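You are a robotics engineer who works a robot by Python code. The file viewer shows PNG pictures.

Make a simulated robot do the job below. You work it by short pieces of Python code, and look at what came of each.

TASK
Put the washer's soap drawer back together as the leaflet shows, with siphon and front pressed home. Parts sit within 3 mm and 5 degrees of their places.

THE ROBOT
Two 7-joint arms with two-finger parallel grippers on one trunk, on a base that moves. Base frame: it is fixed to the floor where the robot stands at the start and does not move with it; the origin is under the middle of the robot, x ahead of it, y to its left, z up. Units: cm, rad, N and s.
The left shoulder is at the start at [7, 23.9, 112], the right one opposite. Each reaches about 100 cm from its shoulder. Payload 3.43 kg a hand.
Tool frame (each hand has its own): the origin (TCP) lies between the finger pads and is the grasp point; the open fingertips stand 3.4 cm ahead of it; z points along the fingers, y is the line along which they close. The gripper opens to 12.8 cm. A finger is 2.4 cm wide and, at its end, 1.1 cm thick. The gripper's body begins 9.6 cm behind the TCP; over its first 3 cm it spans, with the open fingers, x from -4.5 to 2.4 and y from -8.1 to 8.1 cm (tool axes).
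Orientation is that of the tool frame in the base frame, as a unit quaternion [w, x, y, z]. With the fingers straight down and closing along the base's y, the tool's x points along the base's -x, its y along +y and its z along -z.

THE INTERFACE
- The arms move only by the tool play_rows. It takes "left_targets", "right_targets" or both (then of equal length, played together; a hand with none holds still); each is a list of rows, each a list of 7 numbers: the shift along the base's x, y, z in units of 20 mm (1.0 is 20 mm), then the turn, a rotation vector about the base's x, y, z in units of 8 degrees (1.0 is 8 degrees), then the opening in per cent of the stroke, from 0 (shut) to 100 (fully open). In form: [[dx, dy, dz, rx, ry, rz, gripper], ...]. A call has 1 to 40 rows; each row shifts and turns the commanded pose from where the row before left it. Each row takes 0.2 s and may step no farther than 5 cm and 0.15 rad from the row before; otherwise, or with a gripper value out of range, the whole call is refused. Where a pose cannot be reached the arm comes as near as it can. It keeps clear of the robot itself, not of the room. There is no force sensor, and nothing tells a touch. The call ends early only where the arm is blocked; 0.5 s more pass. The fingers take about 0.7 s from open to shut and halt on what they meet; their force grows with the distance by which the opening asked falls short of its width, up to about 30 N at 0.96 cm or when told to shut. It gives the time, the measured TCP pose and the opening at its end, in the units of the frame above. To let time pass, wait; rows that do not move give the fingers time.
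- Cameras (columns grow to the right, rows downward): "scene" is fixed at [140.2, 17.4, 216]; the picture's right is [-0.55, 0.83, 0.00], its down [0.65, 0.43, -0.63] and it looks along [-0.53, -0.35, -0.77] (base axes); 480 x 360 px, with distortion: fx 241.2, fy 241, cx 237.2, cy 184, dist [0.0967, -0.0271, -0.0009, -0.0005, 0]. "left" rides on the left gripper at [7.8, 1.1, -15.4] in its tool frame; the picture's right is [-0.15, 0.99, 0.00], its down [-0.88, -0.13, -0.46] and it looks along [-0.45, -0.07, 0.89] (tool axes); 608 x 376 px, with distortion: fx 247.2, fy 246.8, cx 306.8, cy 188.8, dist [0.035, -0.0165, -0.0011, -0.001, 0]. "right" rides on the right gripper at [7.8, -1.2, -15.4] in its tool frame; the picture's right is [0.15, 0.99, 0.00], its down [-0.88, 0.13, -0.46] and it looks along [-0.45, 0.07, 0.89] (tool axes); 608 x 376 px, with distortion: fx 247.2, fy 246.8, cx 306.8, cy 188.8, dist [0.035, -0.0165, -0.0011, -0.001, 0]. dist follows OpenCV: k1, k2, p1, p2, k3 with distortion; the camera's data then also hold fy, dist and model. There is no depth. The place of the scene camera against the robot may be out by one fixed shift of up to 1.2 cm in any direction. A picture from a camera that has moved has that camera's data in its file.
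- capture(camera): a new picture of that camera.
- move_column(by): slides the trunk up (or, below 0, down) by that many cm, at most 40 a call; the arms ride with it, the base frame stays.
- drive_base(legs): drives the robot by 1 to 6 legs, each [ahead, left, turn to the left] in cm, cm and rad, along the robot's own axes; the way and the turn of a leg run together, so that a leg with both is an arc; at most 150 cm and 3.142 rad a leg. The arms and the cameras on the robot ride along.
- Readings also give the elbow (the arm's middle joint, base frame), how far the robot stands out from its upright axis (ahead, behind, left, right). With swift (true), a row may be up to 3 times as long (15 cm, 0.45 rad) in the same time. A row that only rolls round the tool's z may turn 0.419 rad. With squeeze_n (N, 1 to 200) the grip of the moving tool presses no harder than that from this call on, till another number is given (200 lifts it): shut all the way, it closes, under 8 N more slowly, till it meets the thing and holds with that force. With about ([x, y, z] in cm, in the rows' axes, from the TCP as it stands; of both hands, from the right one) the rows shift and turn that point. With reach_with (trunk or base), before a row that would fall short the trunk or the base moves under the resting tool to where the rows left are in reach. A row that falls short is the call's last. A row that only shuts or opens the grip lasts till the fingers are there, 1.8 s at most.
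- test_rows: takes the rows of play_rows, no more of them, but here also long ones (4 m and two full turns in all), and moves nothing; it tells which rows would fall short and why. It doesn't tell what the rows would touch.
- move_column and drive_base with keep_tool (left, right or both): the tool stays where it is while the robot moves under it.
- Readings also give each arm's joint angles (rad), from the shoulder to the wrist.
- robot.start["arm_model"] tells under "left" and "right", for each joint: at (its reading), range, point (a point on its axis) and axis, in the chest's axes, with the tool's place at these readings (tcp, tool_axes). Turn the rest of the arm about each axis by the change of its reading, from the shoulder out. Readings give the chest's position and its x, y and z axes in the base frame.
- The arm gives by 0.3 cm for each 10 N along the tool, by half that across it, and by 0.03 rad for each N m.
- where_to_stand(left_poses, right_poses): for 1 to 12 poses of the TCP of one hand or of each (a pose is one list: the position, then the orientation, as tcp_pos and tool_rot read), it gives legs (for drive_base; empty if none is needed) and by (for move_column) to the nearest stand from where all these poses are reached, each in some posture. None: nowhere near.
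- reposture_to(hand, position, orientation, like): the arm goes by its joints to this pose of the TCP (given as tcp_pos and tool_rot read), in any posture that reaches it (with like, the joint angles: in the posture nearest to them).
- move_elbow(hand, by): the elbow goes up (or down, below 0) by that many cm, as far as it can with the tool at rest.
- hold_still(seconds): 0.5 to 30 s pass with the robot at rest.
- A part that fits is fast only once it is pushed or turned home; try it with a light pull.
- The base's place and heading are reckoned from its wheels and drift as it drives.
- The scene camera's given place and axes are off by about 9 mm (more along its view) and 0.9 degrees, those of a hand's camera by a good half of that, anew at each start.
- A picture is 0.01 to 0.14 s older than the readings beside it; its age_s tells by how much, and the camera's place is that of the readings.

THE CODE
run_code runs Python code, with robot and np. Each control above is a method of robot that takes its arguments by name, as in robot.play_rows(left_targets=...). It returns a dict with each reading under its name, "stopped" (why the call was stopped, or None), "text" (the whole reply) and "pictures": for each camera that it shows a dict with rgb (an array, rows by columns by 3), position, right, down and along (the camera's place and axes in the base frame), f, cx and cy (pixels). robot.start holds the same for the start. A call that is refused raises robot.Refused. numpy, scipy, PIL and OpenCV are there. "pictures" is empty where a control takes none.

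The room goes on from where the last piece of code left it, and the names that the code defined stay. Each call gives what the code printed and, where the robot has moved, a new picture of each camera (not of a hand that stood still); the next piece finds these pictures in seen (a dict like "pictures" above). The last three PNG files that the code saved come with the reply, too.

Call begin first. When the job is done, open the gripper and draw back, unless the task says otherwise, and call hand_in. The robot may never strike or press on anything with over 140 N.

Request:
begin()

```text
The code runs in /workdir/runs/start0.
time: 0.0
left_tcp_pos: [50.84, 12.17, 113.61]
left_tool_rot: [-0.001, 0.0, 1.0, 0.0]
left_finger_gap: 12.8
left_joint angles: [1.798, 0.497, -1.145, 1.857, -1.199, 2.009, -1.655]
left_elbow: [45.02, 41.88, 122.04]
right_tcp_pos: [46.0, -24.76, 107.8]
right_tool_rot: [-0.001, 0.001, 1.0, 0.0]
right_finger_gap: 12.78
right_joint angles: [1.658, 0.833, -1.063, 2.138, -1.189, 2.009, -1.735]
right_elbow: [37.61, -53.71, 116.07]
trunk travel left (down, up): [-60.0, 34.0]
robot x, y, heading: [-0.2, 0.71, -0.007]
stands out: [56.0, 29.9, 49.5, 61.9]
chest position: [0.48, -0.17, 111.99]
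chest axes: [[1.0, 0.0, -0.004], [0.0, 1.0, 0.0006], [0.004, -0.0006, 1.0]]
at 0 s; pictures: scene, right, left
```

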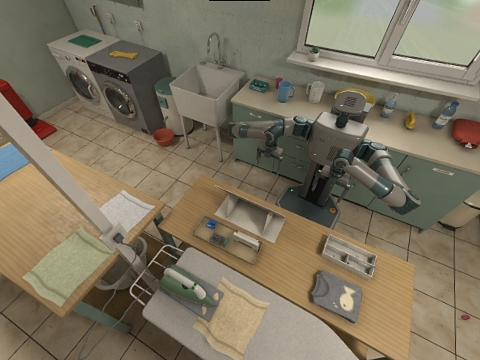

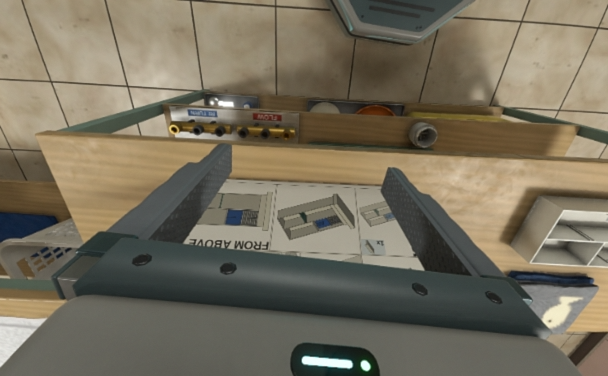

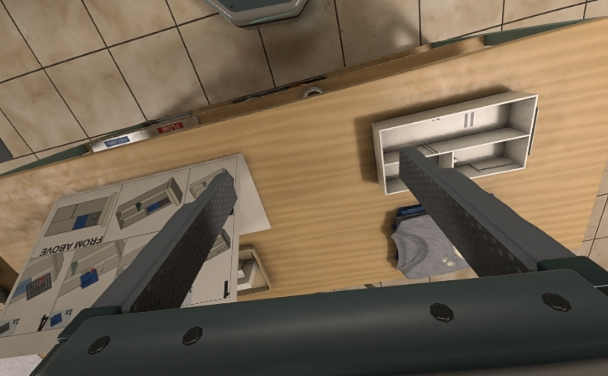

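```python
from PIL import Image
import cv2
for k,v in robot.start.items():
    if k!='pictures': print(k, v)
P=robot.start['pictures']
for c,p in P.items():
    print(c,{k:(v if k!='rgb' else v.shape) for k,v in p.items()})
im=Image.fromarray(P['scene']['rgb']).crop((170,160,400,340)).resize((1380,1080),Image.BICUBIC); im.save('a.png')
Image.fromarray(P['left']['rgb']).rotate(180).resize((1520,940),Image.BICUBIC).save('b.png')
```

```text
stopped None
text time: 0.0
left_tcp_pos: [50.84, 12.17, 113.61]
left_tool_rot: [-0.001, 0.0, 1.0, 0.0]
left_finger_gap: 12.8
left_joint angles: [1.798, 0.497, -1.145, 1.857, -1.199, 2.009, -1.655]
left_elbow: [45.02, 41.88, 122.04]
right_tcp_pos: [46.0, -24.76, 107.8]
right_tool_rot: [-0.001, 0.001, 1.0, 0.0]
right_finger_gap: 12.78
right_joint angles: [1.658, 0.833, -1.063, 2.138, -1.189, 2.009, -1.735]
right_elbow: [37.61, -53.71, 116.07]
trunk travel left (down, up): [-60.0, 34.0]
robot x, y, heading: [-0.2, 0.71, -0.007]
stands out: [56.0, 29.9, 49.5, 61.9]
chest position: [0.48, -0.17, 111.99]
chest axes: [[1.0, 0.0, -0.004], [0.0, 1.0, 0.0006], [0.004, -0.0006, 1.0]]
time 0.0
left_tcp_pos [50.84, 12.17, 113.61]
left_tool_rot [-0.001, 0.0, 1.0, 0.0]
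left_finger_gap 12.8
left_joint angles [1.798, 0.497, -1.145, 1.857, -1.199, 2.009, -1.655]
left_elbow [45.02, 41.88, 122.04]
right_tcp_pos [46.0, -24.76, 107.8]
right_tool_rot [-0.001, 0.001, 1.0, 0.0]
right_finger_gap 12.78
right_joint angles [1.658, 0.833, -1.063, 2.138, -1.189, 2.009, -1.735]
right_elbow [37.61, -53.71, 116.07]
trunk travel left (down, up) [-60.0, 34.0]
robot x, y, heading [-0.2, 0.71, -0.007]
stands out [56.0, 29.9, 49.5, 61.9]
chest position [0.48, -0.17, 111.99]
chest axes [[1.0, 0.0, -0.004], [0.0, 1.0, 0.0006], [0.004, -0.0006, 1.0]]
arm_model {'left': {'at': [1.79821, 0.49742, -1.14424, 1.85686, -1.19922, 2.00922, -1.65475], 'range': [[-1.15192, 2.96706], [-0.40143, 2.56563], [-2.56563, 2.56563], [0.03491, 2.51327], [-2.86234, 2.86234], [-2.00713, 2.00713], [-3.00197, 3.00197]], 'point': [[6.55, 16.39, 0.05], [6.55, 24.01, 0.05], [17.54, 30.14, 2.64], [44.26, 41.84, 10.32], [48.03, 32.89, 15.99], [49.71, 12.24, 25.73], [49.75, 12.24, 20.23]], 'axis': [[0.0, -1.0, 0.0006], [-0.2294, 0.0005, 0.9733], [-0.8553, -0.4773, -0.2013], [0.401, -0.364, -0.8407], [-0.0734, 0.902, -0.4255], [0.9964, 0.0843, 0.0069], [-0.007, 0.0006, 1.0]], 'slides': [False, False, False, False, False, False, False], 'tcp': [49.88, 12.23, 2.13], 'tool_axes': [[-1.0, -0.0005, -0.007], [-0.0005, 1.0, -0.0006], [0.007, -0.0006, -1.0]]}, 'right': {'at': [1.65824, 0.83305, -1.06256, 2.13855, -1.18839, 2.00905, -1.73521], 'range': [[-1.15192, 2.96706], [-0.40143, 2.56563], [-2.56563, 2.56563], [0.03491, 2.51327], [-2.86234, 2.86234], [-2.00713, 2.00713], [-3.00197, 3.00197]], 'point': [[6.55, -16.27, 0.07], [6.55, -23.88, 0.08], [15.16, -33.39, 0.87], [37.2, -53.66, 4.5], [41.66, -45.04, 10.2], [44.98, -24.59, 19.92], [45.02, -24.59, 14.42]], 'axis': [[0.0, -1.0, 0.0006], [0.0913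, -0.0006, -0.9958], [0.6698, -0.74, 0.0618], [-0.4383, -0.3268, 0.8373], [0.1452, 0.8936, 0.4248], [-0.9865, 0.1636, -0.007], [0.007, -0.0007, -1.0]], 'slides': [False, False, False, False, False, False, False], 'tcp': [45.15, -24.61, -3.68], 'tool_axes': [[-1.0, -0.0001, -0.007], [-0.0001, 1.0, -0.0007], [0.007, -0.0007, -1.0]]}}
scene {'position': array([140.2,  17.4, 216. ]), 'right': array([-0.5504,  0.8349,  0.    ]), 'down': array([ 0.645 ,  0.4252, -0.6349]), 'along': array([-0.5301, -0.3495, -0.7726]), 'f': 241.2, 'cx': 237.2, 'cy': 184.0, 'fy': 241.0, 'dist': array([ 0.0967, -0.0271, -0.0009, -0.0005,  0.    ]), 'model': 'radial', 'age_s': 0.035, 'rgb': (360, 480, 3)}
right {'position': array([ 38.21, -25.91, 123.21]), 'right': array([-1.461e-01,  9.893e-01,  8.000e-04]), 'down': array([0.8805, 0.1296, 0.4559]), 'along': array([ 0.4509,  0.0673, -0.8901]), 'f': 247.2, 'cx': 306.8, 'cy': 188.8, 'fy': 246.8, 'dist': array([ 0.035 , -0.0165, -0.0011, -0.001 ,  0.    ]), 'model': 'radial', 'age_s': 0.026, 'rgb': (376, 608, 3)}
left {'position': array([ 43.2 ,  13.29, 128.92]), 'right': array([0.1463, 0.9892, 0.0012]), 'down': array([ 0.8812, -0.1308,  0.4544]), 'along': array([ 0.4496, -0.0655, -0.8908]), 'f': 247.2, 'cx': 306.8, 'cy': 188.8, 'fy': 246.8, 'dist': array([ 0.035 , -0.0165, -0.0011, -0.001 ,  0.    ]), 'model': 'radial', 'age_s': 0.022, 'rgb': (376, 608, 3)}
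at 0 s; pictures: a.png, b.png
```

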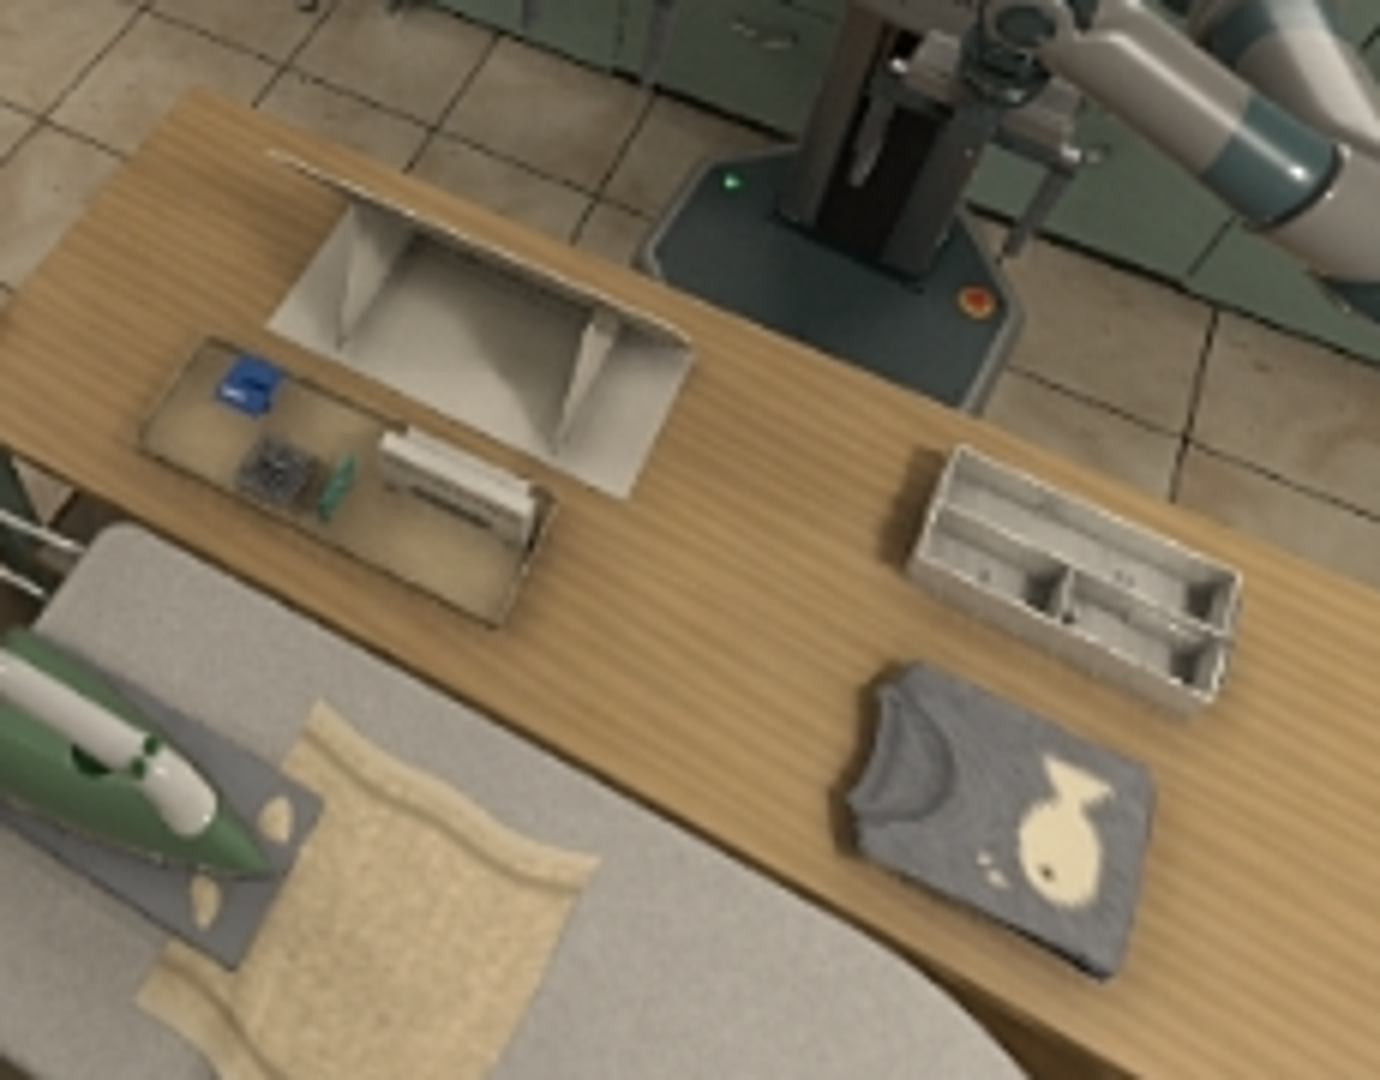

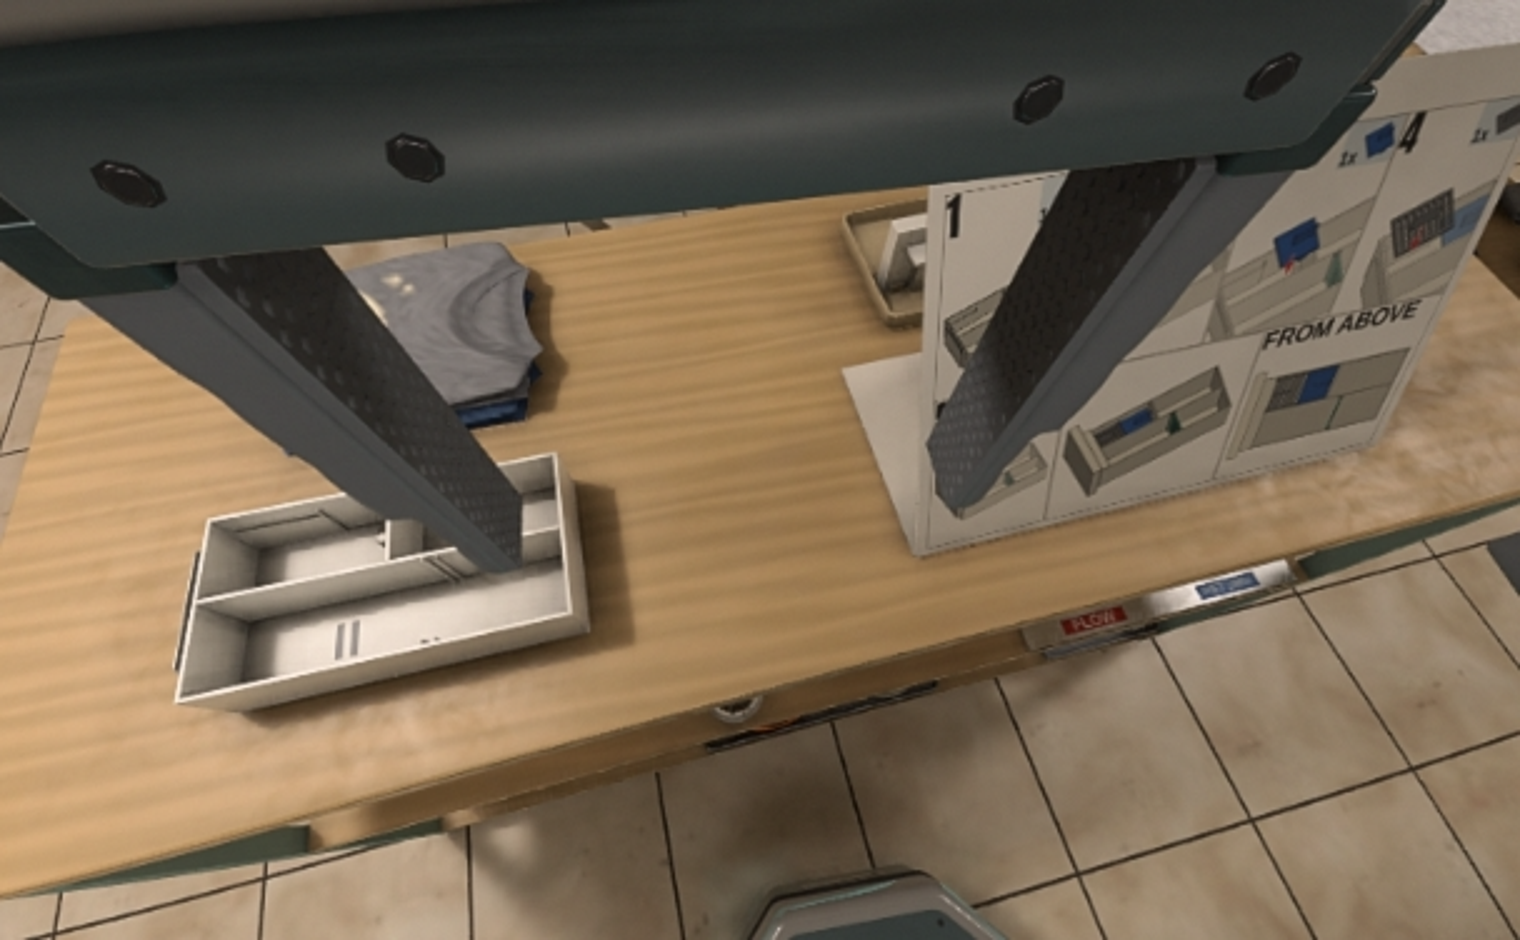

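```python
from scipy.spatial.transform import Rotation as Rot
np.set_printoptions(precision=2,suppress=True,linewidth=160)
def KD(p): return np.array([[p['f'],0,p['cx']],[0,p.get('fy',p['f']),p['cy']],[0,0,1.]]), np.array(p['dist'],float)
def Rc(p): 
    M=np.array([p['right'],p['down'],p['along']],float).T
    u,s,vt=np.linalg.svd(M); return u@vt
def ray(p,uv):
    K,D=KD(p)
    n=cv2.undistortPointsIter(np.array(uv,float).reshape(1,1,2),K,D,None,None,(3,50,1e-9)).ravel()
    d=Rc(p)@np.array([n[0],n[1],1]); return np.array(p['position'],float), d/np.linalg.norm(d)
def onz(p,uv,z):
    o,d=ray(p,uv); return o+d*(z-o[2])/d[2]
def proj(p,X):
    K,D=KD(p); X=np.array(X,float).reshape(-1,3)
    Xc=(X-p['position'])@Rc(p)
    return cv2.projectPoints(Xc,np.zeros(3),np.zeros(3),K,D)[0].reshape(-1,2)
def tri(obs):
    A=np.zeros((3,3));b=np.zeros(3); rs=[ray(p,uv) for p,uv in obs]
    for o,d in rs:
        M=np.eye(3)-np.outer(d,d);A+=M;b+=M@o
    X=np.linalg.solve(A,b)
    return X,np.array([np.linalg.norm(np.cross(X-o,d)) for o,d in rs])
S=P['scene'];L=P['left'];R_=P['right']
sc=lambda x,y:(170+(x+.5)/6-.5,160+(y+.5)/6-.5)
lf=lambda x,y:(607-((x+.5)/2.5-.5),375-((y+.5)/2.5-.5))
print('leaflet base far-left', tri([(S,sc(627,497)),(L,lf(843,369))]))
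print('drawer near right top', tri([(S,sc(959,448)),(L,lf(571,614))]))
print('drawer near left top', tri([(S,sc(1241,573)),(L,lf(177,702))]))
print('drawer far left top', tri([(S,sc(1214,697)),(L,lf(210,520))]))
print('drawer far right top', tri([(S,sc(908,565)),(L,lf(555,455))]))
print('leaflet top left', tri([(S,sc(692,343)),(L,lf(928,185))]))
```

```text
leaflet base far-left (array([74.6 ,  0.29, 83.51]), array([0.11, 0.11]))
drawer near right top (array([54.67, 24.23, 88.03]), array([0.57, 0.57]))
drawer near left top (array([52.83, 48.9 , 87.49]), array([0.78, 0.78]))
drawer far left top (array([65.4 , 49.69, 87.57]), array([0.67, 0.67]))
drawer far right top (array([67.72, 25.06, 86.68]), array([0.01, 0.01]))
leaflet top left (array([ 69.62,   0.59, 106.42]), array([0.54, 0.54]))
at 0 s; pictures: none, as the robot has not moved
```

```python
st=dict(robot.start)
grip={'left':100.,'right':100.}
def q2R(q): return Rot.from_quat([q[1],q[2],q[3],q[0]]).as_matrix()
def R2q(R):
    q=Rot.from_matrix(R).as_quat(); return [q[3],q[0],q[1],q[2]]
def pose(h): return np.array(st[h+'_tcp_pos'],float), q2R(st[h+'_tool_rot'])
RD=np.diag([-1.,1,-1])
def ori(yaw=0,pitch=0,roll=0):
    # pitch>0: fingers lean toward own forward (+x at yaw 0); yaw about base z; roll about own forward
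    return (Rot.from_euler('z',yaw,degrees=True)*Rot.from_euler('x',roll,degrees=True)*Rot.from_euler('y',-pitch,degrees=True)).as_matrix()@RD
def upd(r):
    global st
    for k,v in r.items():
        if k!='pictures': st[k]=v
    if r.get('stopped'): print('STOPPED:',r['stopped'])
    return r
def mkrows(p0,R0,p1,R1,g,step=2.5,astep=0.12):
    d=np.array(p1,float)-p0; rv=Rot.from_matrix(R1@R0.T).as_rotvec()
    n=int(max(1,np.ceil(np.linalg.norm(d)/step),np.ceil(np.linalg.norm(rv)/astep)))
    return [list(map(float,list(d/n/2)+list(np.degrees(rv)/n/8)+[g])) for _ in range(n)]
def show(h):
    p,R=pose(h); print(h,'pos',p,'z',R[:,2].round(3).tolist(),'y',R[:,1].round(3).tolist(),'gap',st[h+'_finger_gap'],'q',st[h+'_joint angles'],'elb',st[h+'_elbow'])
def plan(h,wps,g=None,step=2.5,astep=0.12):
    p,R=pose(h); rows=[]
    g=grip[h] if g is None else g
    for p1,R1 in wps:
        p1=p if p1 is None else np.array(p1,float); R1=R if R1 is None else R1
        rows+=mkrows(p,R,p1,R1,g,step,astep); p,R=p1,R1
    return rows
def play(h,rows,**kw):
    r=None
    for i in range(0,len(rows),40):
        r=upd(robot.play_rows(**{h+'_targets':rows[i:i+40]},**kw))
        grip[h]=rows[min(i+39,len(rows)-1)][6]
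        if r.get('stopped'): break
    return r
def move(h,p=None,R=None,g=None,step=2.5,astep=0.12,quiet=False,**kw):
    r=play(h,plan(h,[(p,R)],g,step,astep),**kw)
    if not quiet: show(h)
    return r
def test(h,wps):
    rows=plan(h,wps,step=4.9,astep=0.145)
    if len(rows)>40: rows=plan(h,wps,step=10,astep=0.3)
    r=robot.test_rows(**{h+'_targets':rows}); print(r['text']); return r
def cap(c):
    r=robot.capture(camera=c); return r['pictures'][c]
def sv(p,name,box=None,s=2.5,rot=False):
    im=Image.fromarray(p['rgb'])
    if box: im=im.crop(box)
    if rot: im=im.rotate(180)
    im.resize((int(im.width*s),int(im.height*s)),Image.BICUBIC).save(name)
test('right',[((52,-19,106),ori(0,45))])
```

```text
every row is in reach
at 0 s; pictures: scene
```

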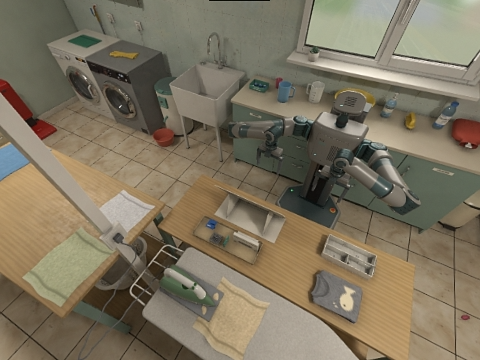

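```python
move('right',(51,-19,107),ori(0,45))
p=cap('right'); lf1=p; sv(p,'a.png',rot=True)
```

```text
right pos [ 50.76 -19.34 107.26] z [0.662, -0.006, -0.749] y [0.002, 1.0, -0.006] gap 12.78 q [1.791, 0.794, -1.304, 2.517, -1.864, 1.794, -1.501] elb [38.4, -52.24, 120.13]
at 3 s; pictures: scene, right, a.png
```

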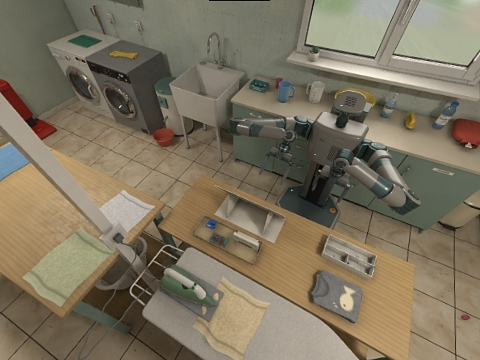

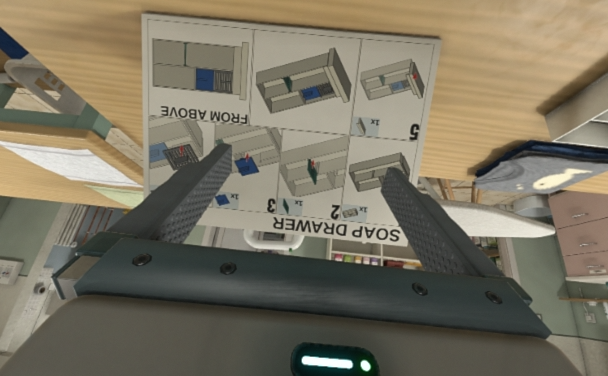

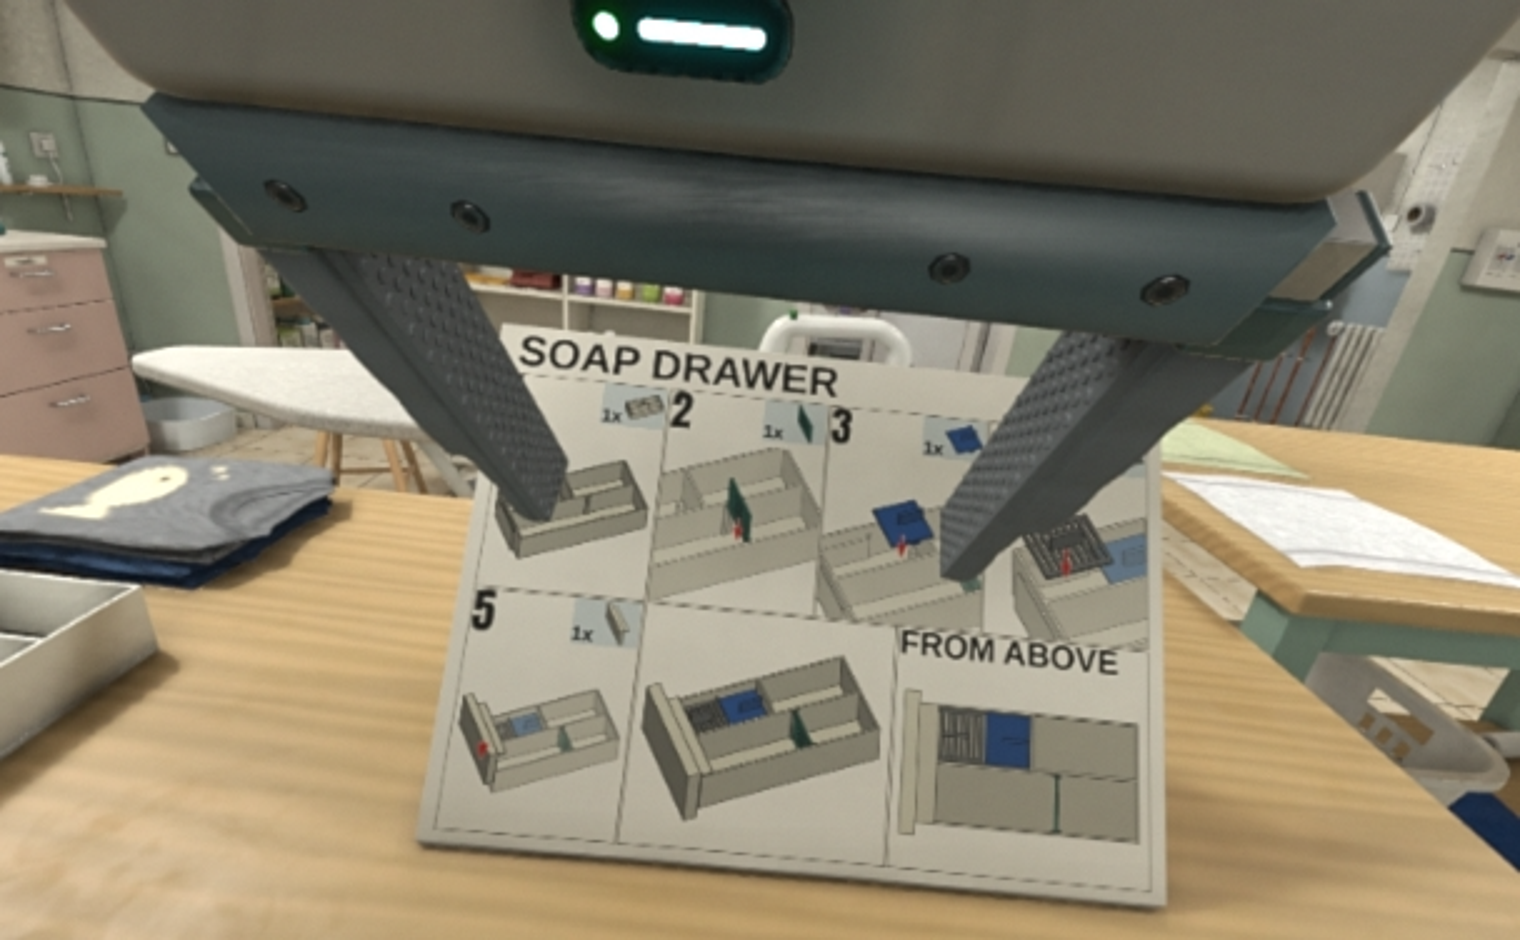

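```python
print('BL',tri([(lf1,lf(418,845)),(L,lf(920,555))]))
print('BR',tri([(lf1,lf(1166,906)),(L,lf(1372,447))]))
print('TL',tri([(lf1,lf(503,325)),(L,lf(928,185))]))
print('5',tri([(lf1,lf(484,610)),(L,lf(940,410))]))
print('F',tri([(lf1,lf(905,640)),(L,lf(1268,340))]))
print('3',tri([(lf1,lf(966,440)),(L,lf(1380,138))]))
print('siph from above',tri([(lf1,lf(1008,740)),(L,lf(1320,384))]))
```

```text
BL (array([57.59, -2.87, 79.55]), array([0.27, 0.27]))
BR (array([ 61.8 , -45.11,  79.5 ]), array([0.23, 0.23]))
TL (array([ 71.73,  -1.2 , 105.35]), array([0.61, 0.61]))
5 (array([64.73, -3.55, 90.42]), array([0.44, 0.44]))
F (array([ 66.74, -28.76,  91.28]), array([0.36, 0.36]))
3 (array([ 73.85, -31.51, 102.22]), array([0.49, 0.49]))
siph from above (array([ 64.71, -35.31,  87.  ]), array([0.4, 0.4]))
at 3 s; pictures: none, as the robot has not moved
```

```python
LBL=np.array([57.6,-2.9,79.5]); lu=np.array([4.2,-42.2,0]); lu/=np.linalg.norm(lu)
lv=np.array([71.73,-1.2,105.35])-LBL; lv-=lu*(lv@lu); lv/=np.linalg.norm(lv); ln=np.cross(lu,lv); print(lv,ln)
def rect(p,O,u,v,ur,vr,s):
    U,V=np.meshgrid(np.arange(ur[0],ur[1],1/s),np.arange(vr[1],vr[0],-1/s))
    X=O+U[...,None]*u+V[...,None]*v
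    uv=proj(p,X.reshape(-1,3)).reshape(U.shape+(2,)).astype(np.float32)
    return cv2.remap(p['rgb'],uv[...,0],uv[...,1],cv2.INTER_CUBIC)
lviews=[]
for i,(u,v) in enumerate([(10,23),(30,23)]):
    c=LBL+u*lu+v*lv+7.5*ln
    move('right',c,ori(5,50))
    p=cap('right'); lviews.append(p)
    Image.fromarray(rect(p,LBL,lu,lv,(u-13,u+13),(8,29),55)).save('ab'[i]+'.png')
```

```text
[0.48 0.05 0.88] [-0.87 -0.09  0.48]
right pos [ 63.03 -12.45 103.46] z [0.767, 0.071, -0.638] y [-0.088, 0.996, 0.005] gap 12.78 q [1.63, 0.66, -1.44, 2.264, -2.306, 1.597, -1.674] elb [42.74, -47.67, 114.95]
right pos [ 65.13 -32.03 103.11] z [0.76, 0.068, -0.646] y [-0.089, 0.996, 0.001] gap 12.78 q [1.578, 1.131, -1.388, 2.199, -2.196, 1.244, -2.086] elb [27.95, -61.1, 113.38]
at 7 s; pictures: scene, right, a.png, b.png
```

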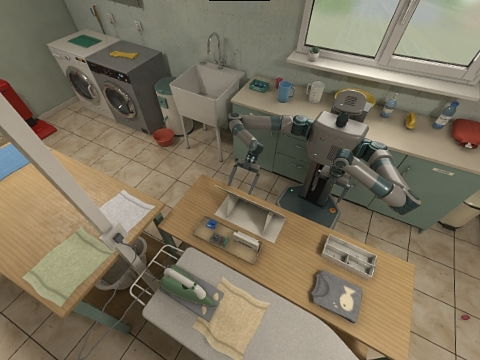

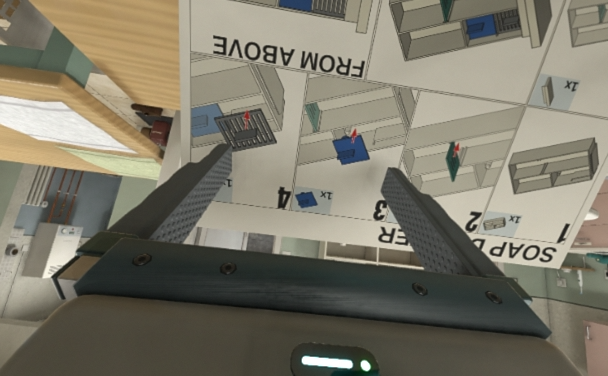

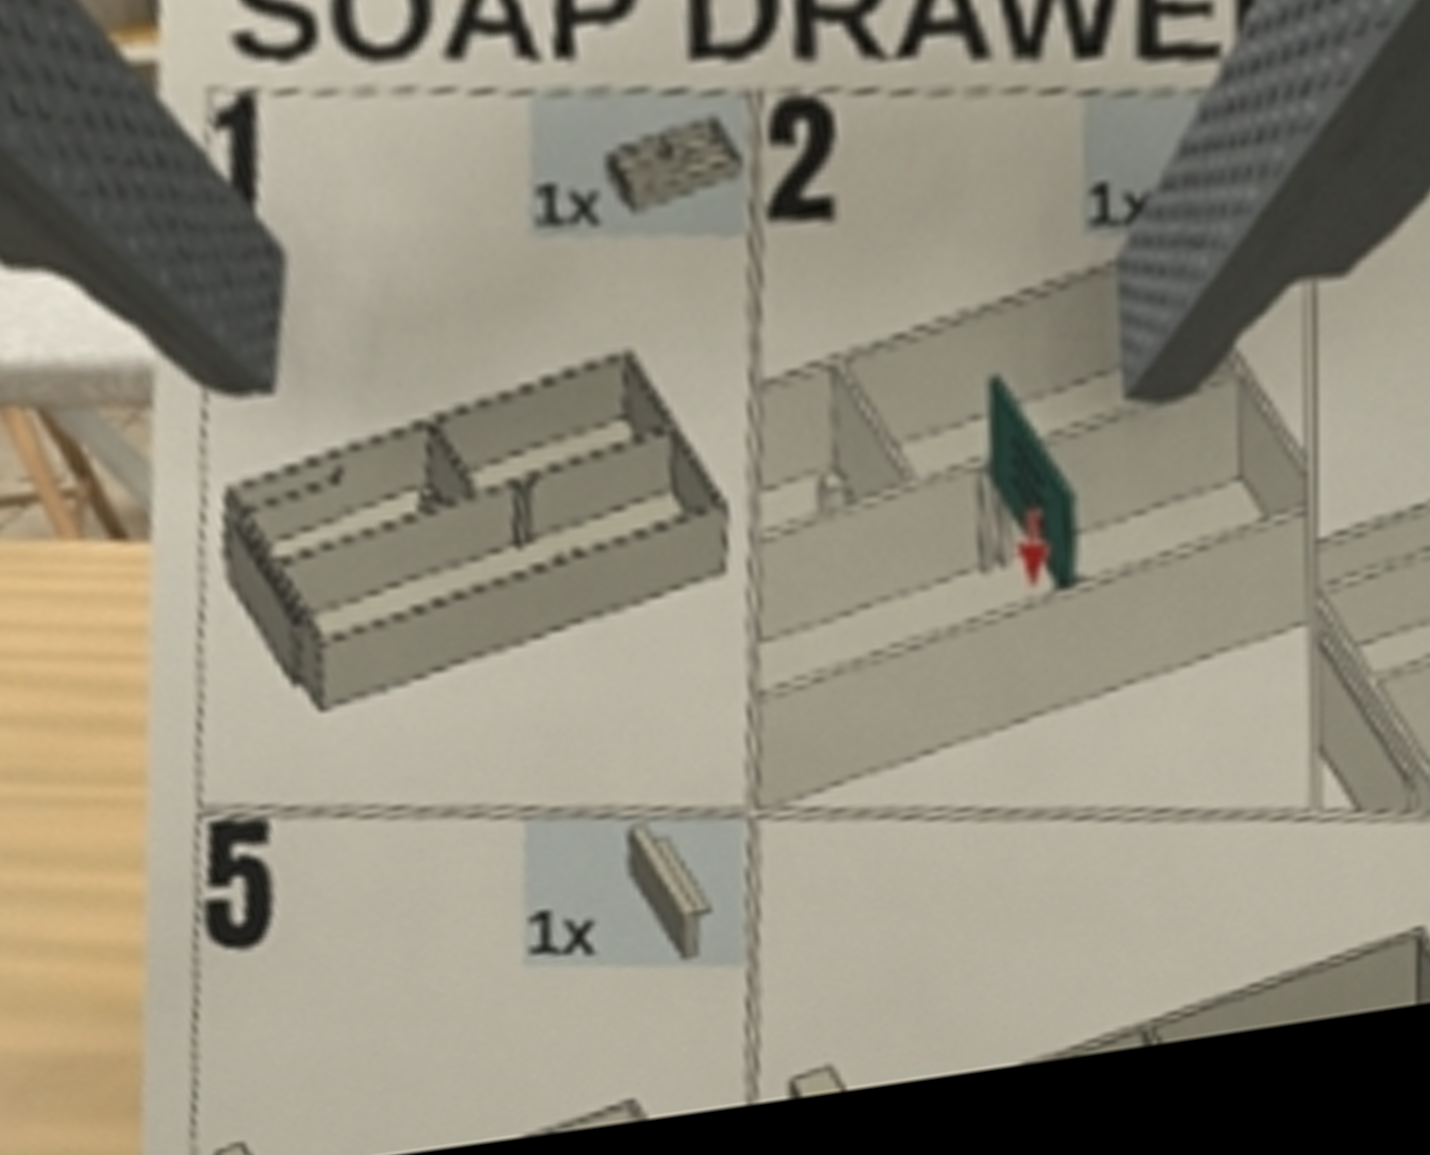

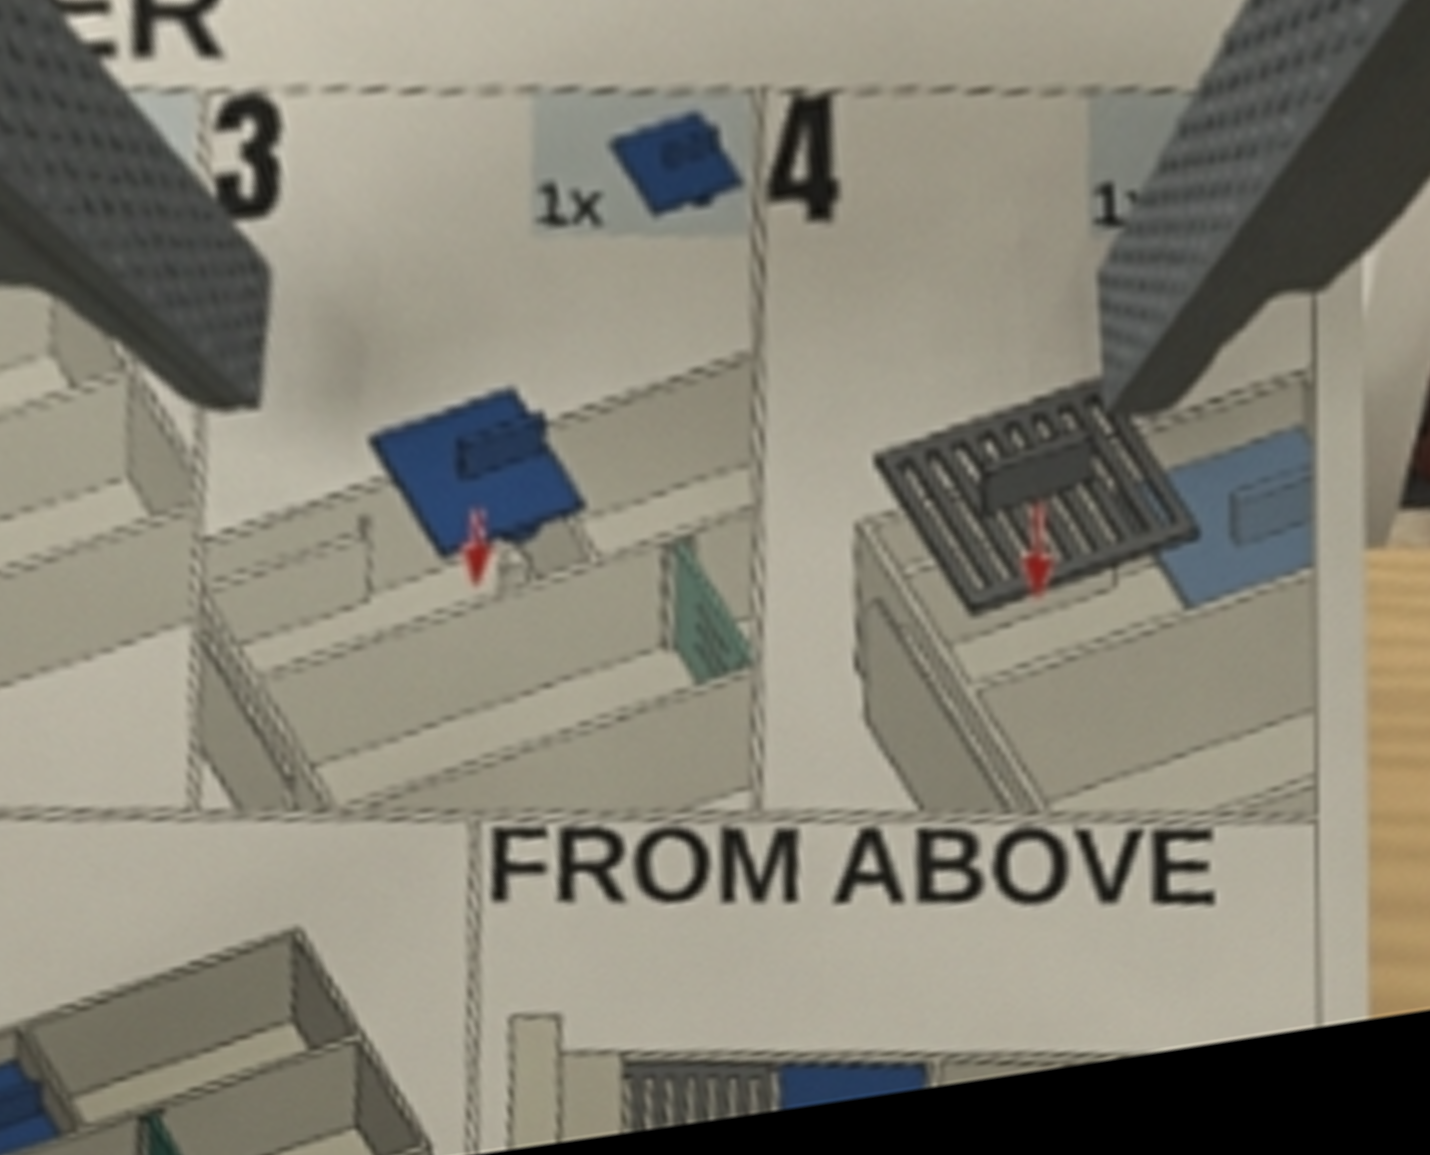

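```python
for i,(u,v) in enumerate([(32,12),(12,12)]):
    c=LBL+u*lu+v*lv+7.5*ln
    move('right',c,ori(5,42))
    p=cap('right'); lviews.append(p)
    Image.fromarray(rect(p,LBL,lu,lv,(u-14,u+14),(0,18),55)).save('ab'[i]+'.png')
```

```text
right pos [ 59.82 -35.01  93.58] z [0.668, 0.061, -0.742] y [-0.092, 0.996, -0.001] gap 12.78 q [1.47, 1.248, -1.477, 2.281, -2.227, 1.182, -2.079] elb [23.55, -63.36, 110.97]
right pos [ 58.13 -14.76  93.75] z [0.666, 0.058, -0.743] y [-0.089, 0.996, -0.002] gap 12.78 q [1.489, 0.726, -1.492, 2.374, -2.334, 1.606, -1.627] elb [41.26, -49.78, 109.27]
at 12 s; pictures: scene, right, a.png, b.png
```

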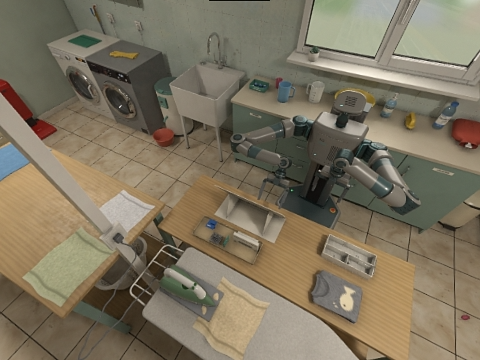

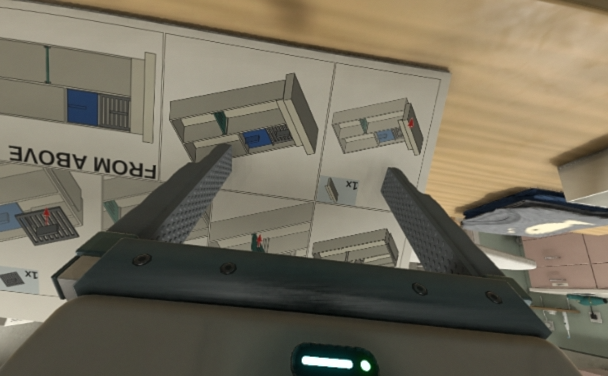

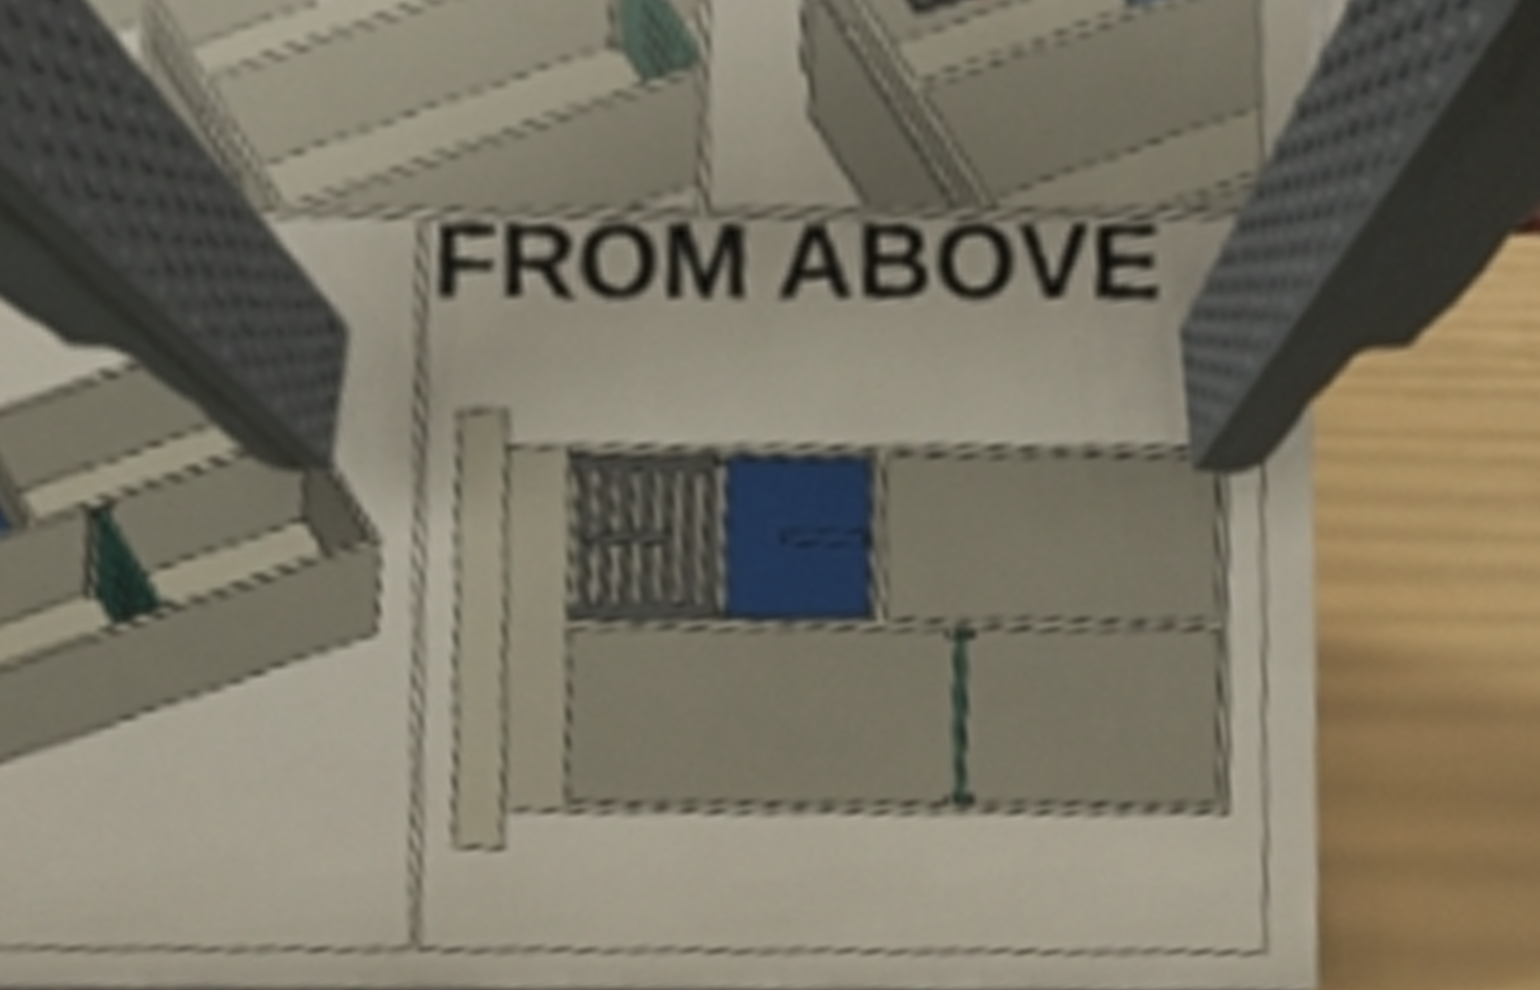

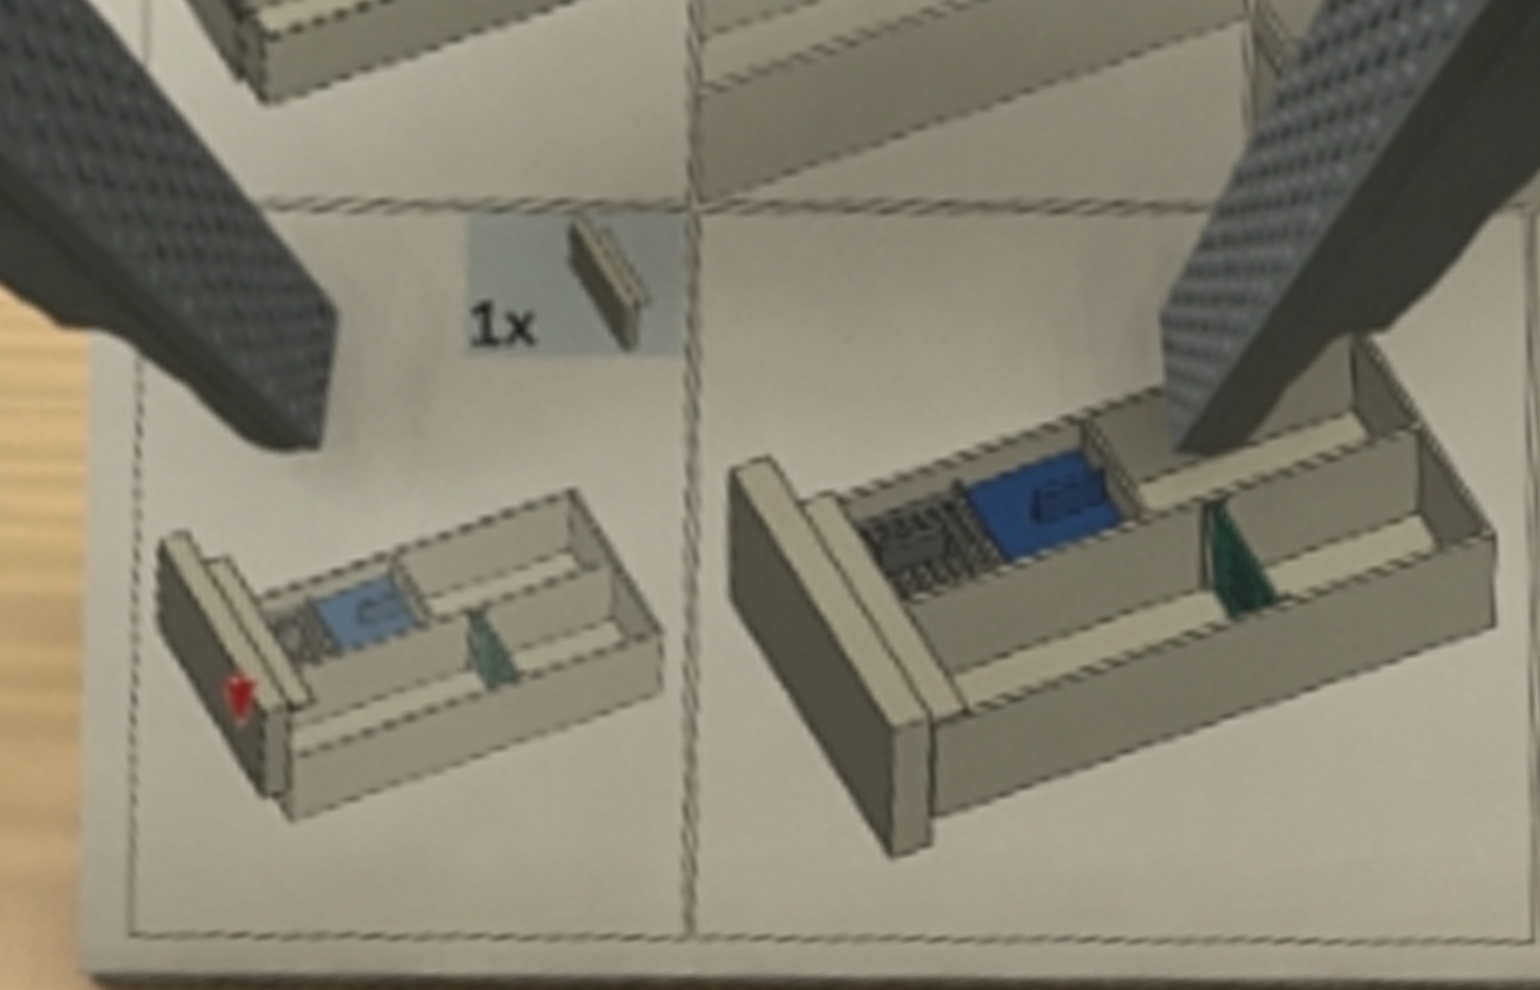

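```python
move('right',(54,-18,108),ori(0,20))
move('right',(58,-20,120),ori(0,10))
test('left',[((60,37,102),ori(0,0))])
move('left',(60,37,102),ori(0,-10))
p=cap('left'); sv(p,'a.png',rot=True)
```

```text
right pos [ 53.76 -17.98 108.12] z [0.347, -0.001, -0.938] y [0.004, 1.0, 0.001] gap 12.78 q [1.833, 0.731, -1.344, 2.161, -1.539, 1.747, -1.716] elb [39.45, -50.15, 122.06]
right pos [ 58.23 -20.06 119.96] z [0.163, 0.002, -0.987] y [-0.0, 1.0, 0.002] gap 12.78 q [2.157, 0.648, -1.557, 1.669, -1.204, 1.794, -2.077] elb [37.07, -47.21, 132.02]
every row is in reach
left pos [ 59.86  37.14 102.04] z [-0.169, -0.002, -0.986] y [0.004, 1.0, -0.002] gap 12.8 q [1.85, 0.89, -1.635, 1.553, -1.29, 1.855, -2.45] elb [35.63, 55.18, 120.08]
at 19 s; pictures: scene, right, left, a.png
```

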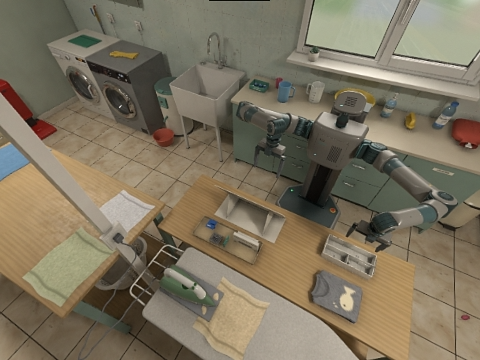

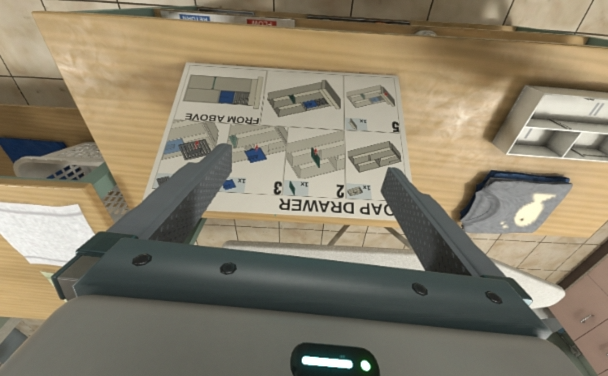

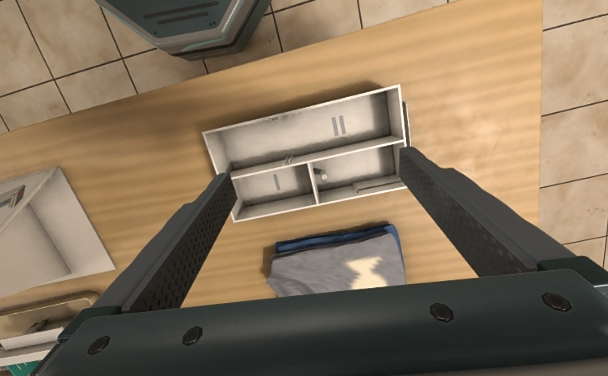

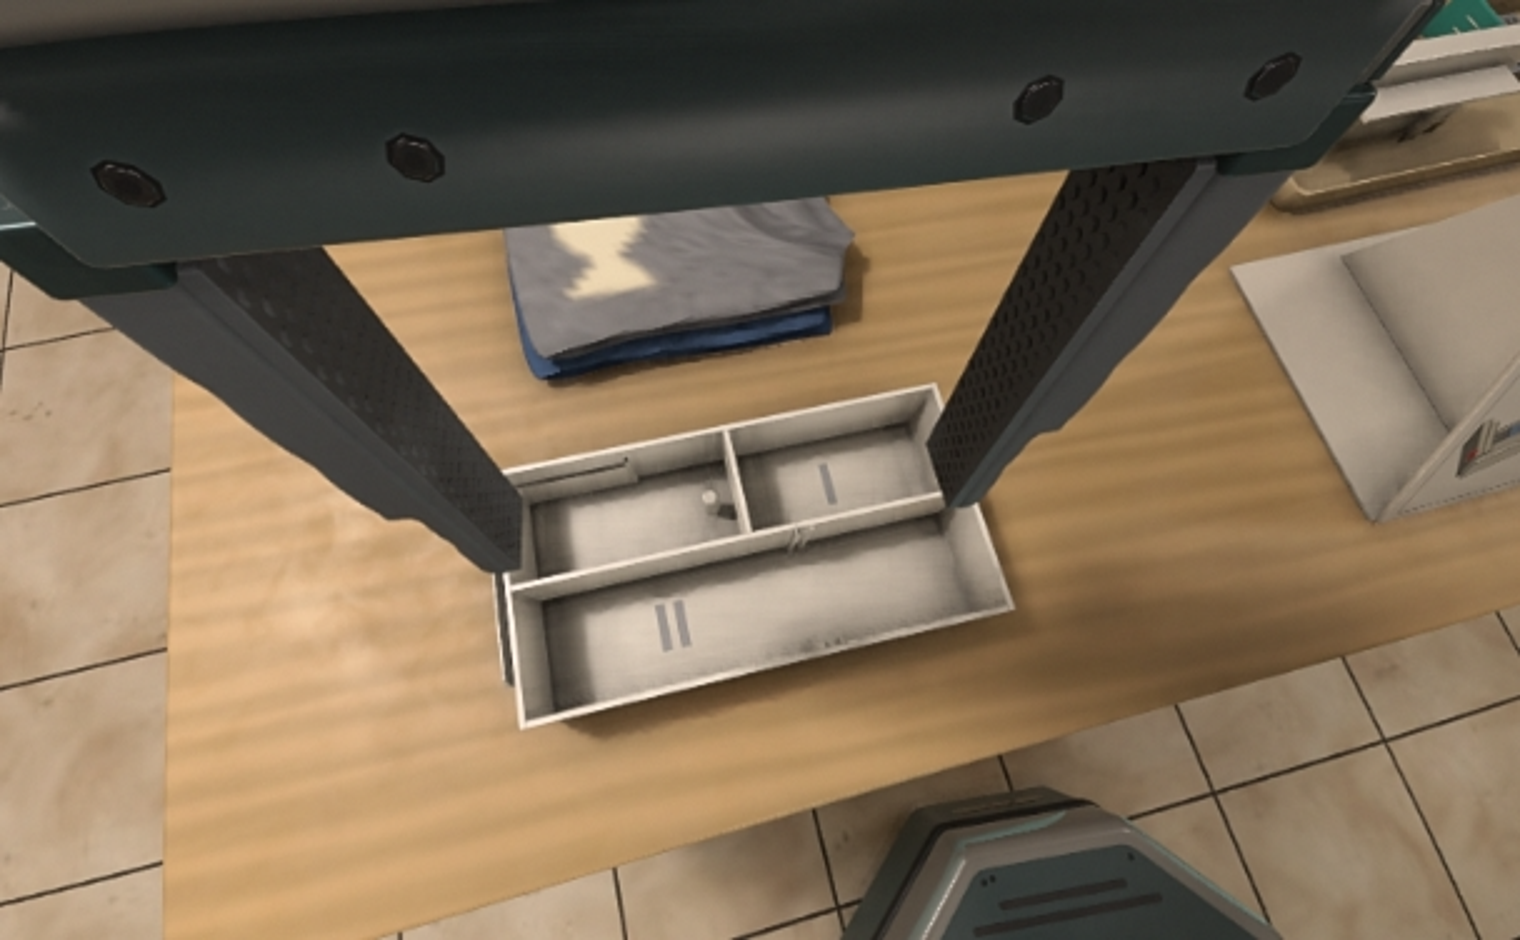

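```python
L2=p
for a,b in [((571,614),(1014,607)),((177,702),(523,728)),((555,455),(936,384)),((390,521),(727,429))]:
    print(tri([(L,lf(*a)),(L2,lf(*b))]))
for uv in [(400,930),(1200,700),(1510,608),(165,900),(175,400)]: print('edge',onz(L2,lf(*uv),79.5))
for uv in [(1000,790),(930,810),(1100,810)]: print('base',onz(L2,lf(*uv),20))
for n,uv in dict(siph=(250,385),grille=(278,470),div=(338,485),frontL=(385,440),frontR=(532,492),t1=(205,340),t2=(140,440),t3=(497,625),t4=(555,497),lb=(627,497),lb2=(268,327),tedge=(195,92),tedge2=(1389,585),far=(700,790)).items(): print(n,onz(S,sc(*uv),81))
print(st['stands out'])
```

```text
(array([55.34, 23.9 , 86.76]), array([0.23, 0.23]))
(array([53.4 , 48.43, 86.84]), array([0.17, 0.17]))
(array([67.85, 24.95, 86.95]), array([0.25, 0.25]))
(array([65.74, 37.13, 86.32]), array([1.46, 1.46]))
edge [44.45 57.27 79.5 ]
edge [48.93 11.08 79.5 ]
edge [ 51.24 -10.49  79.5 ]
edge [47.7  69.38 79.5 ]
edge [76.88 72.32 79.5 ]
base [32.31  2.89 20.  ]
base [31.29 13.45 20.  ]
base [ 27.82 -10.52  20.  ]
siph [ 84.   -39.41  81.  ]
grille [ 90.24 -31.06  81.  ]
div [ 88.25 -25.02  81.  ]
frontL [ 81.5  -23.85  81.  ]
frontR [78.13 -8.32 81.  ]
t1 [ 82.25 -46.87  81.  ]
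t2 [ 95.28 -44.95  81.  ]
t3 [91.6  -4.33 81.  ]
t4 [77.32 -6.13 81.  ]
lb [73.33 -0.15 81.  ]
lb2 [ 77.19 -42.16  81.  ]
tedge [ 54.66 -70.36  81.  ]
tedge2 [41.36 62.45 81.  ]
far [94.12 17.75 81.  ]
[70.0, 29.9, 62.8, 54.3]
at 19 s; pictures: none, as the robot has not moved
```

```python
print('RETURN',tri([(R_,(197,115)),(L,(116,141))]))
print('FLOW',tri([(R_,(267,117)),(L,(170,128))]))
print('pipe',tri([(R_,(424,135)),(L,(312,94))]))
sv(R_,'a.png',box=(0,0,608,200),rot=True)
sv(L,'b.png',box=(0,0,608,200),rot=True)
sv(S,'c.png',box=(130,90,450,360),s=4.5)
```

```text
RETURN (array([ 58.94, -59.02,  39.52]), array([0.06, 0.06]))
FLOW (array([ 56.1 , -36.17,  42.4 ]), array([0.53, 0.53]))
pipe (array([52.74, 13.63, 45.95]), array([0.48, 0.48]))
at 19 s; pictures: a.png, b.png, c.png
```

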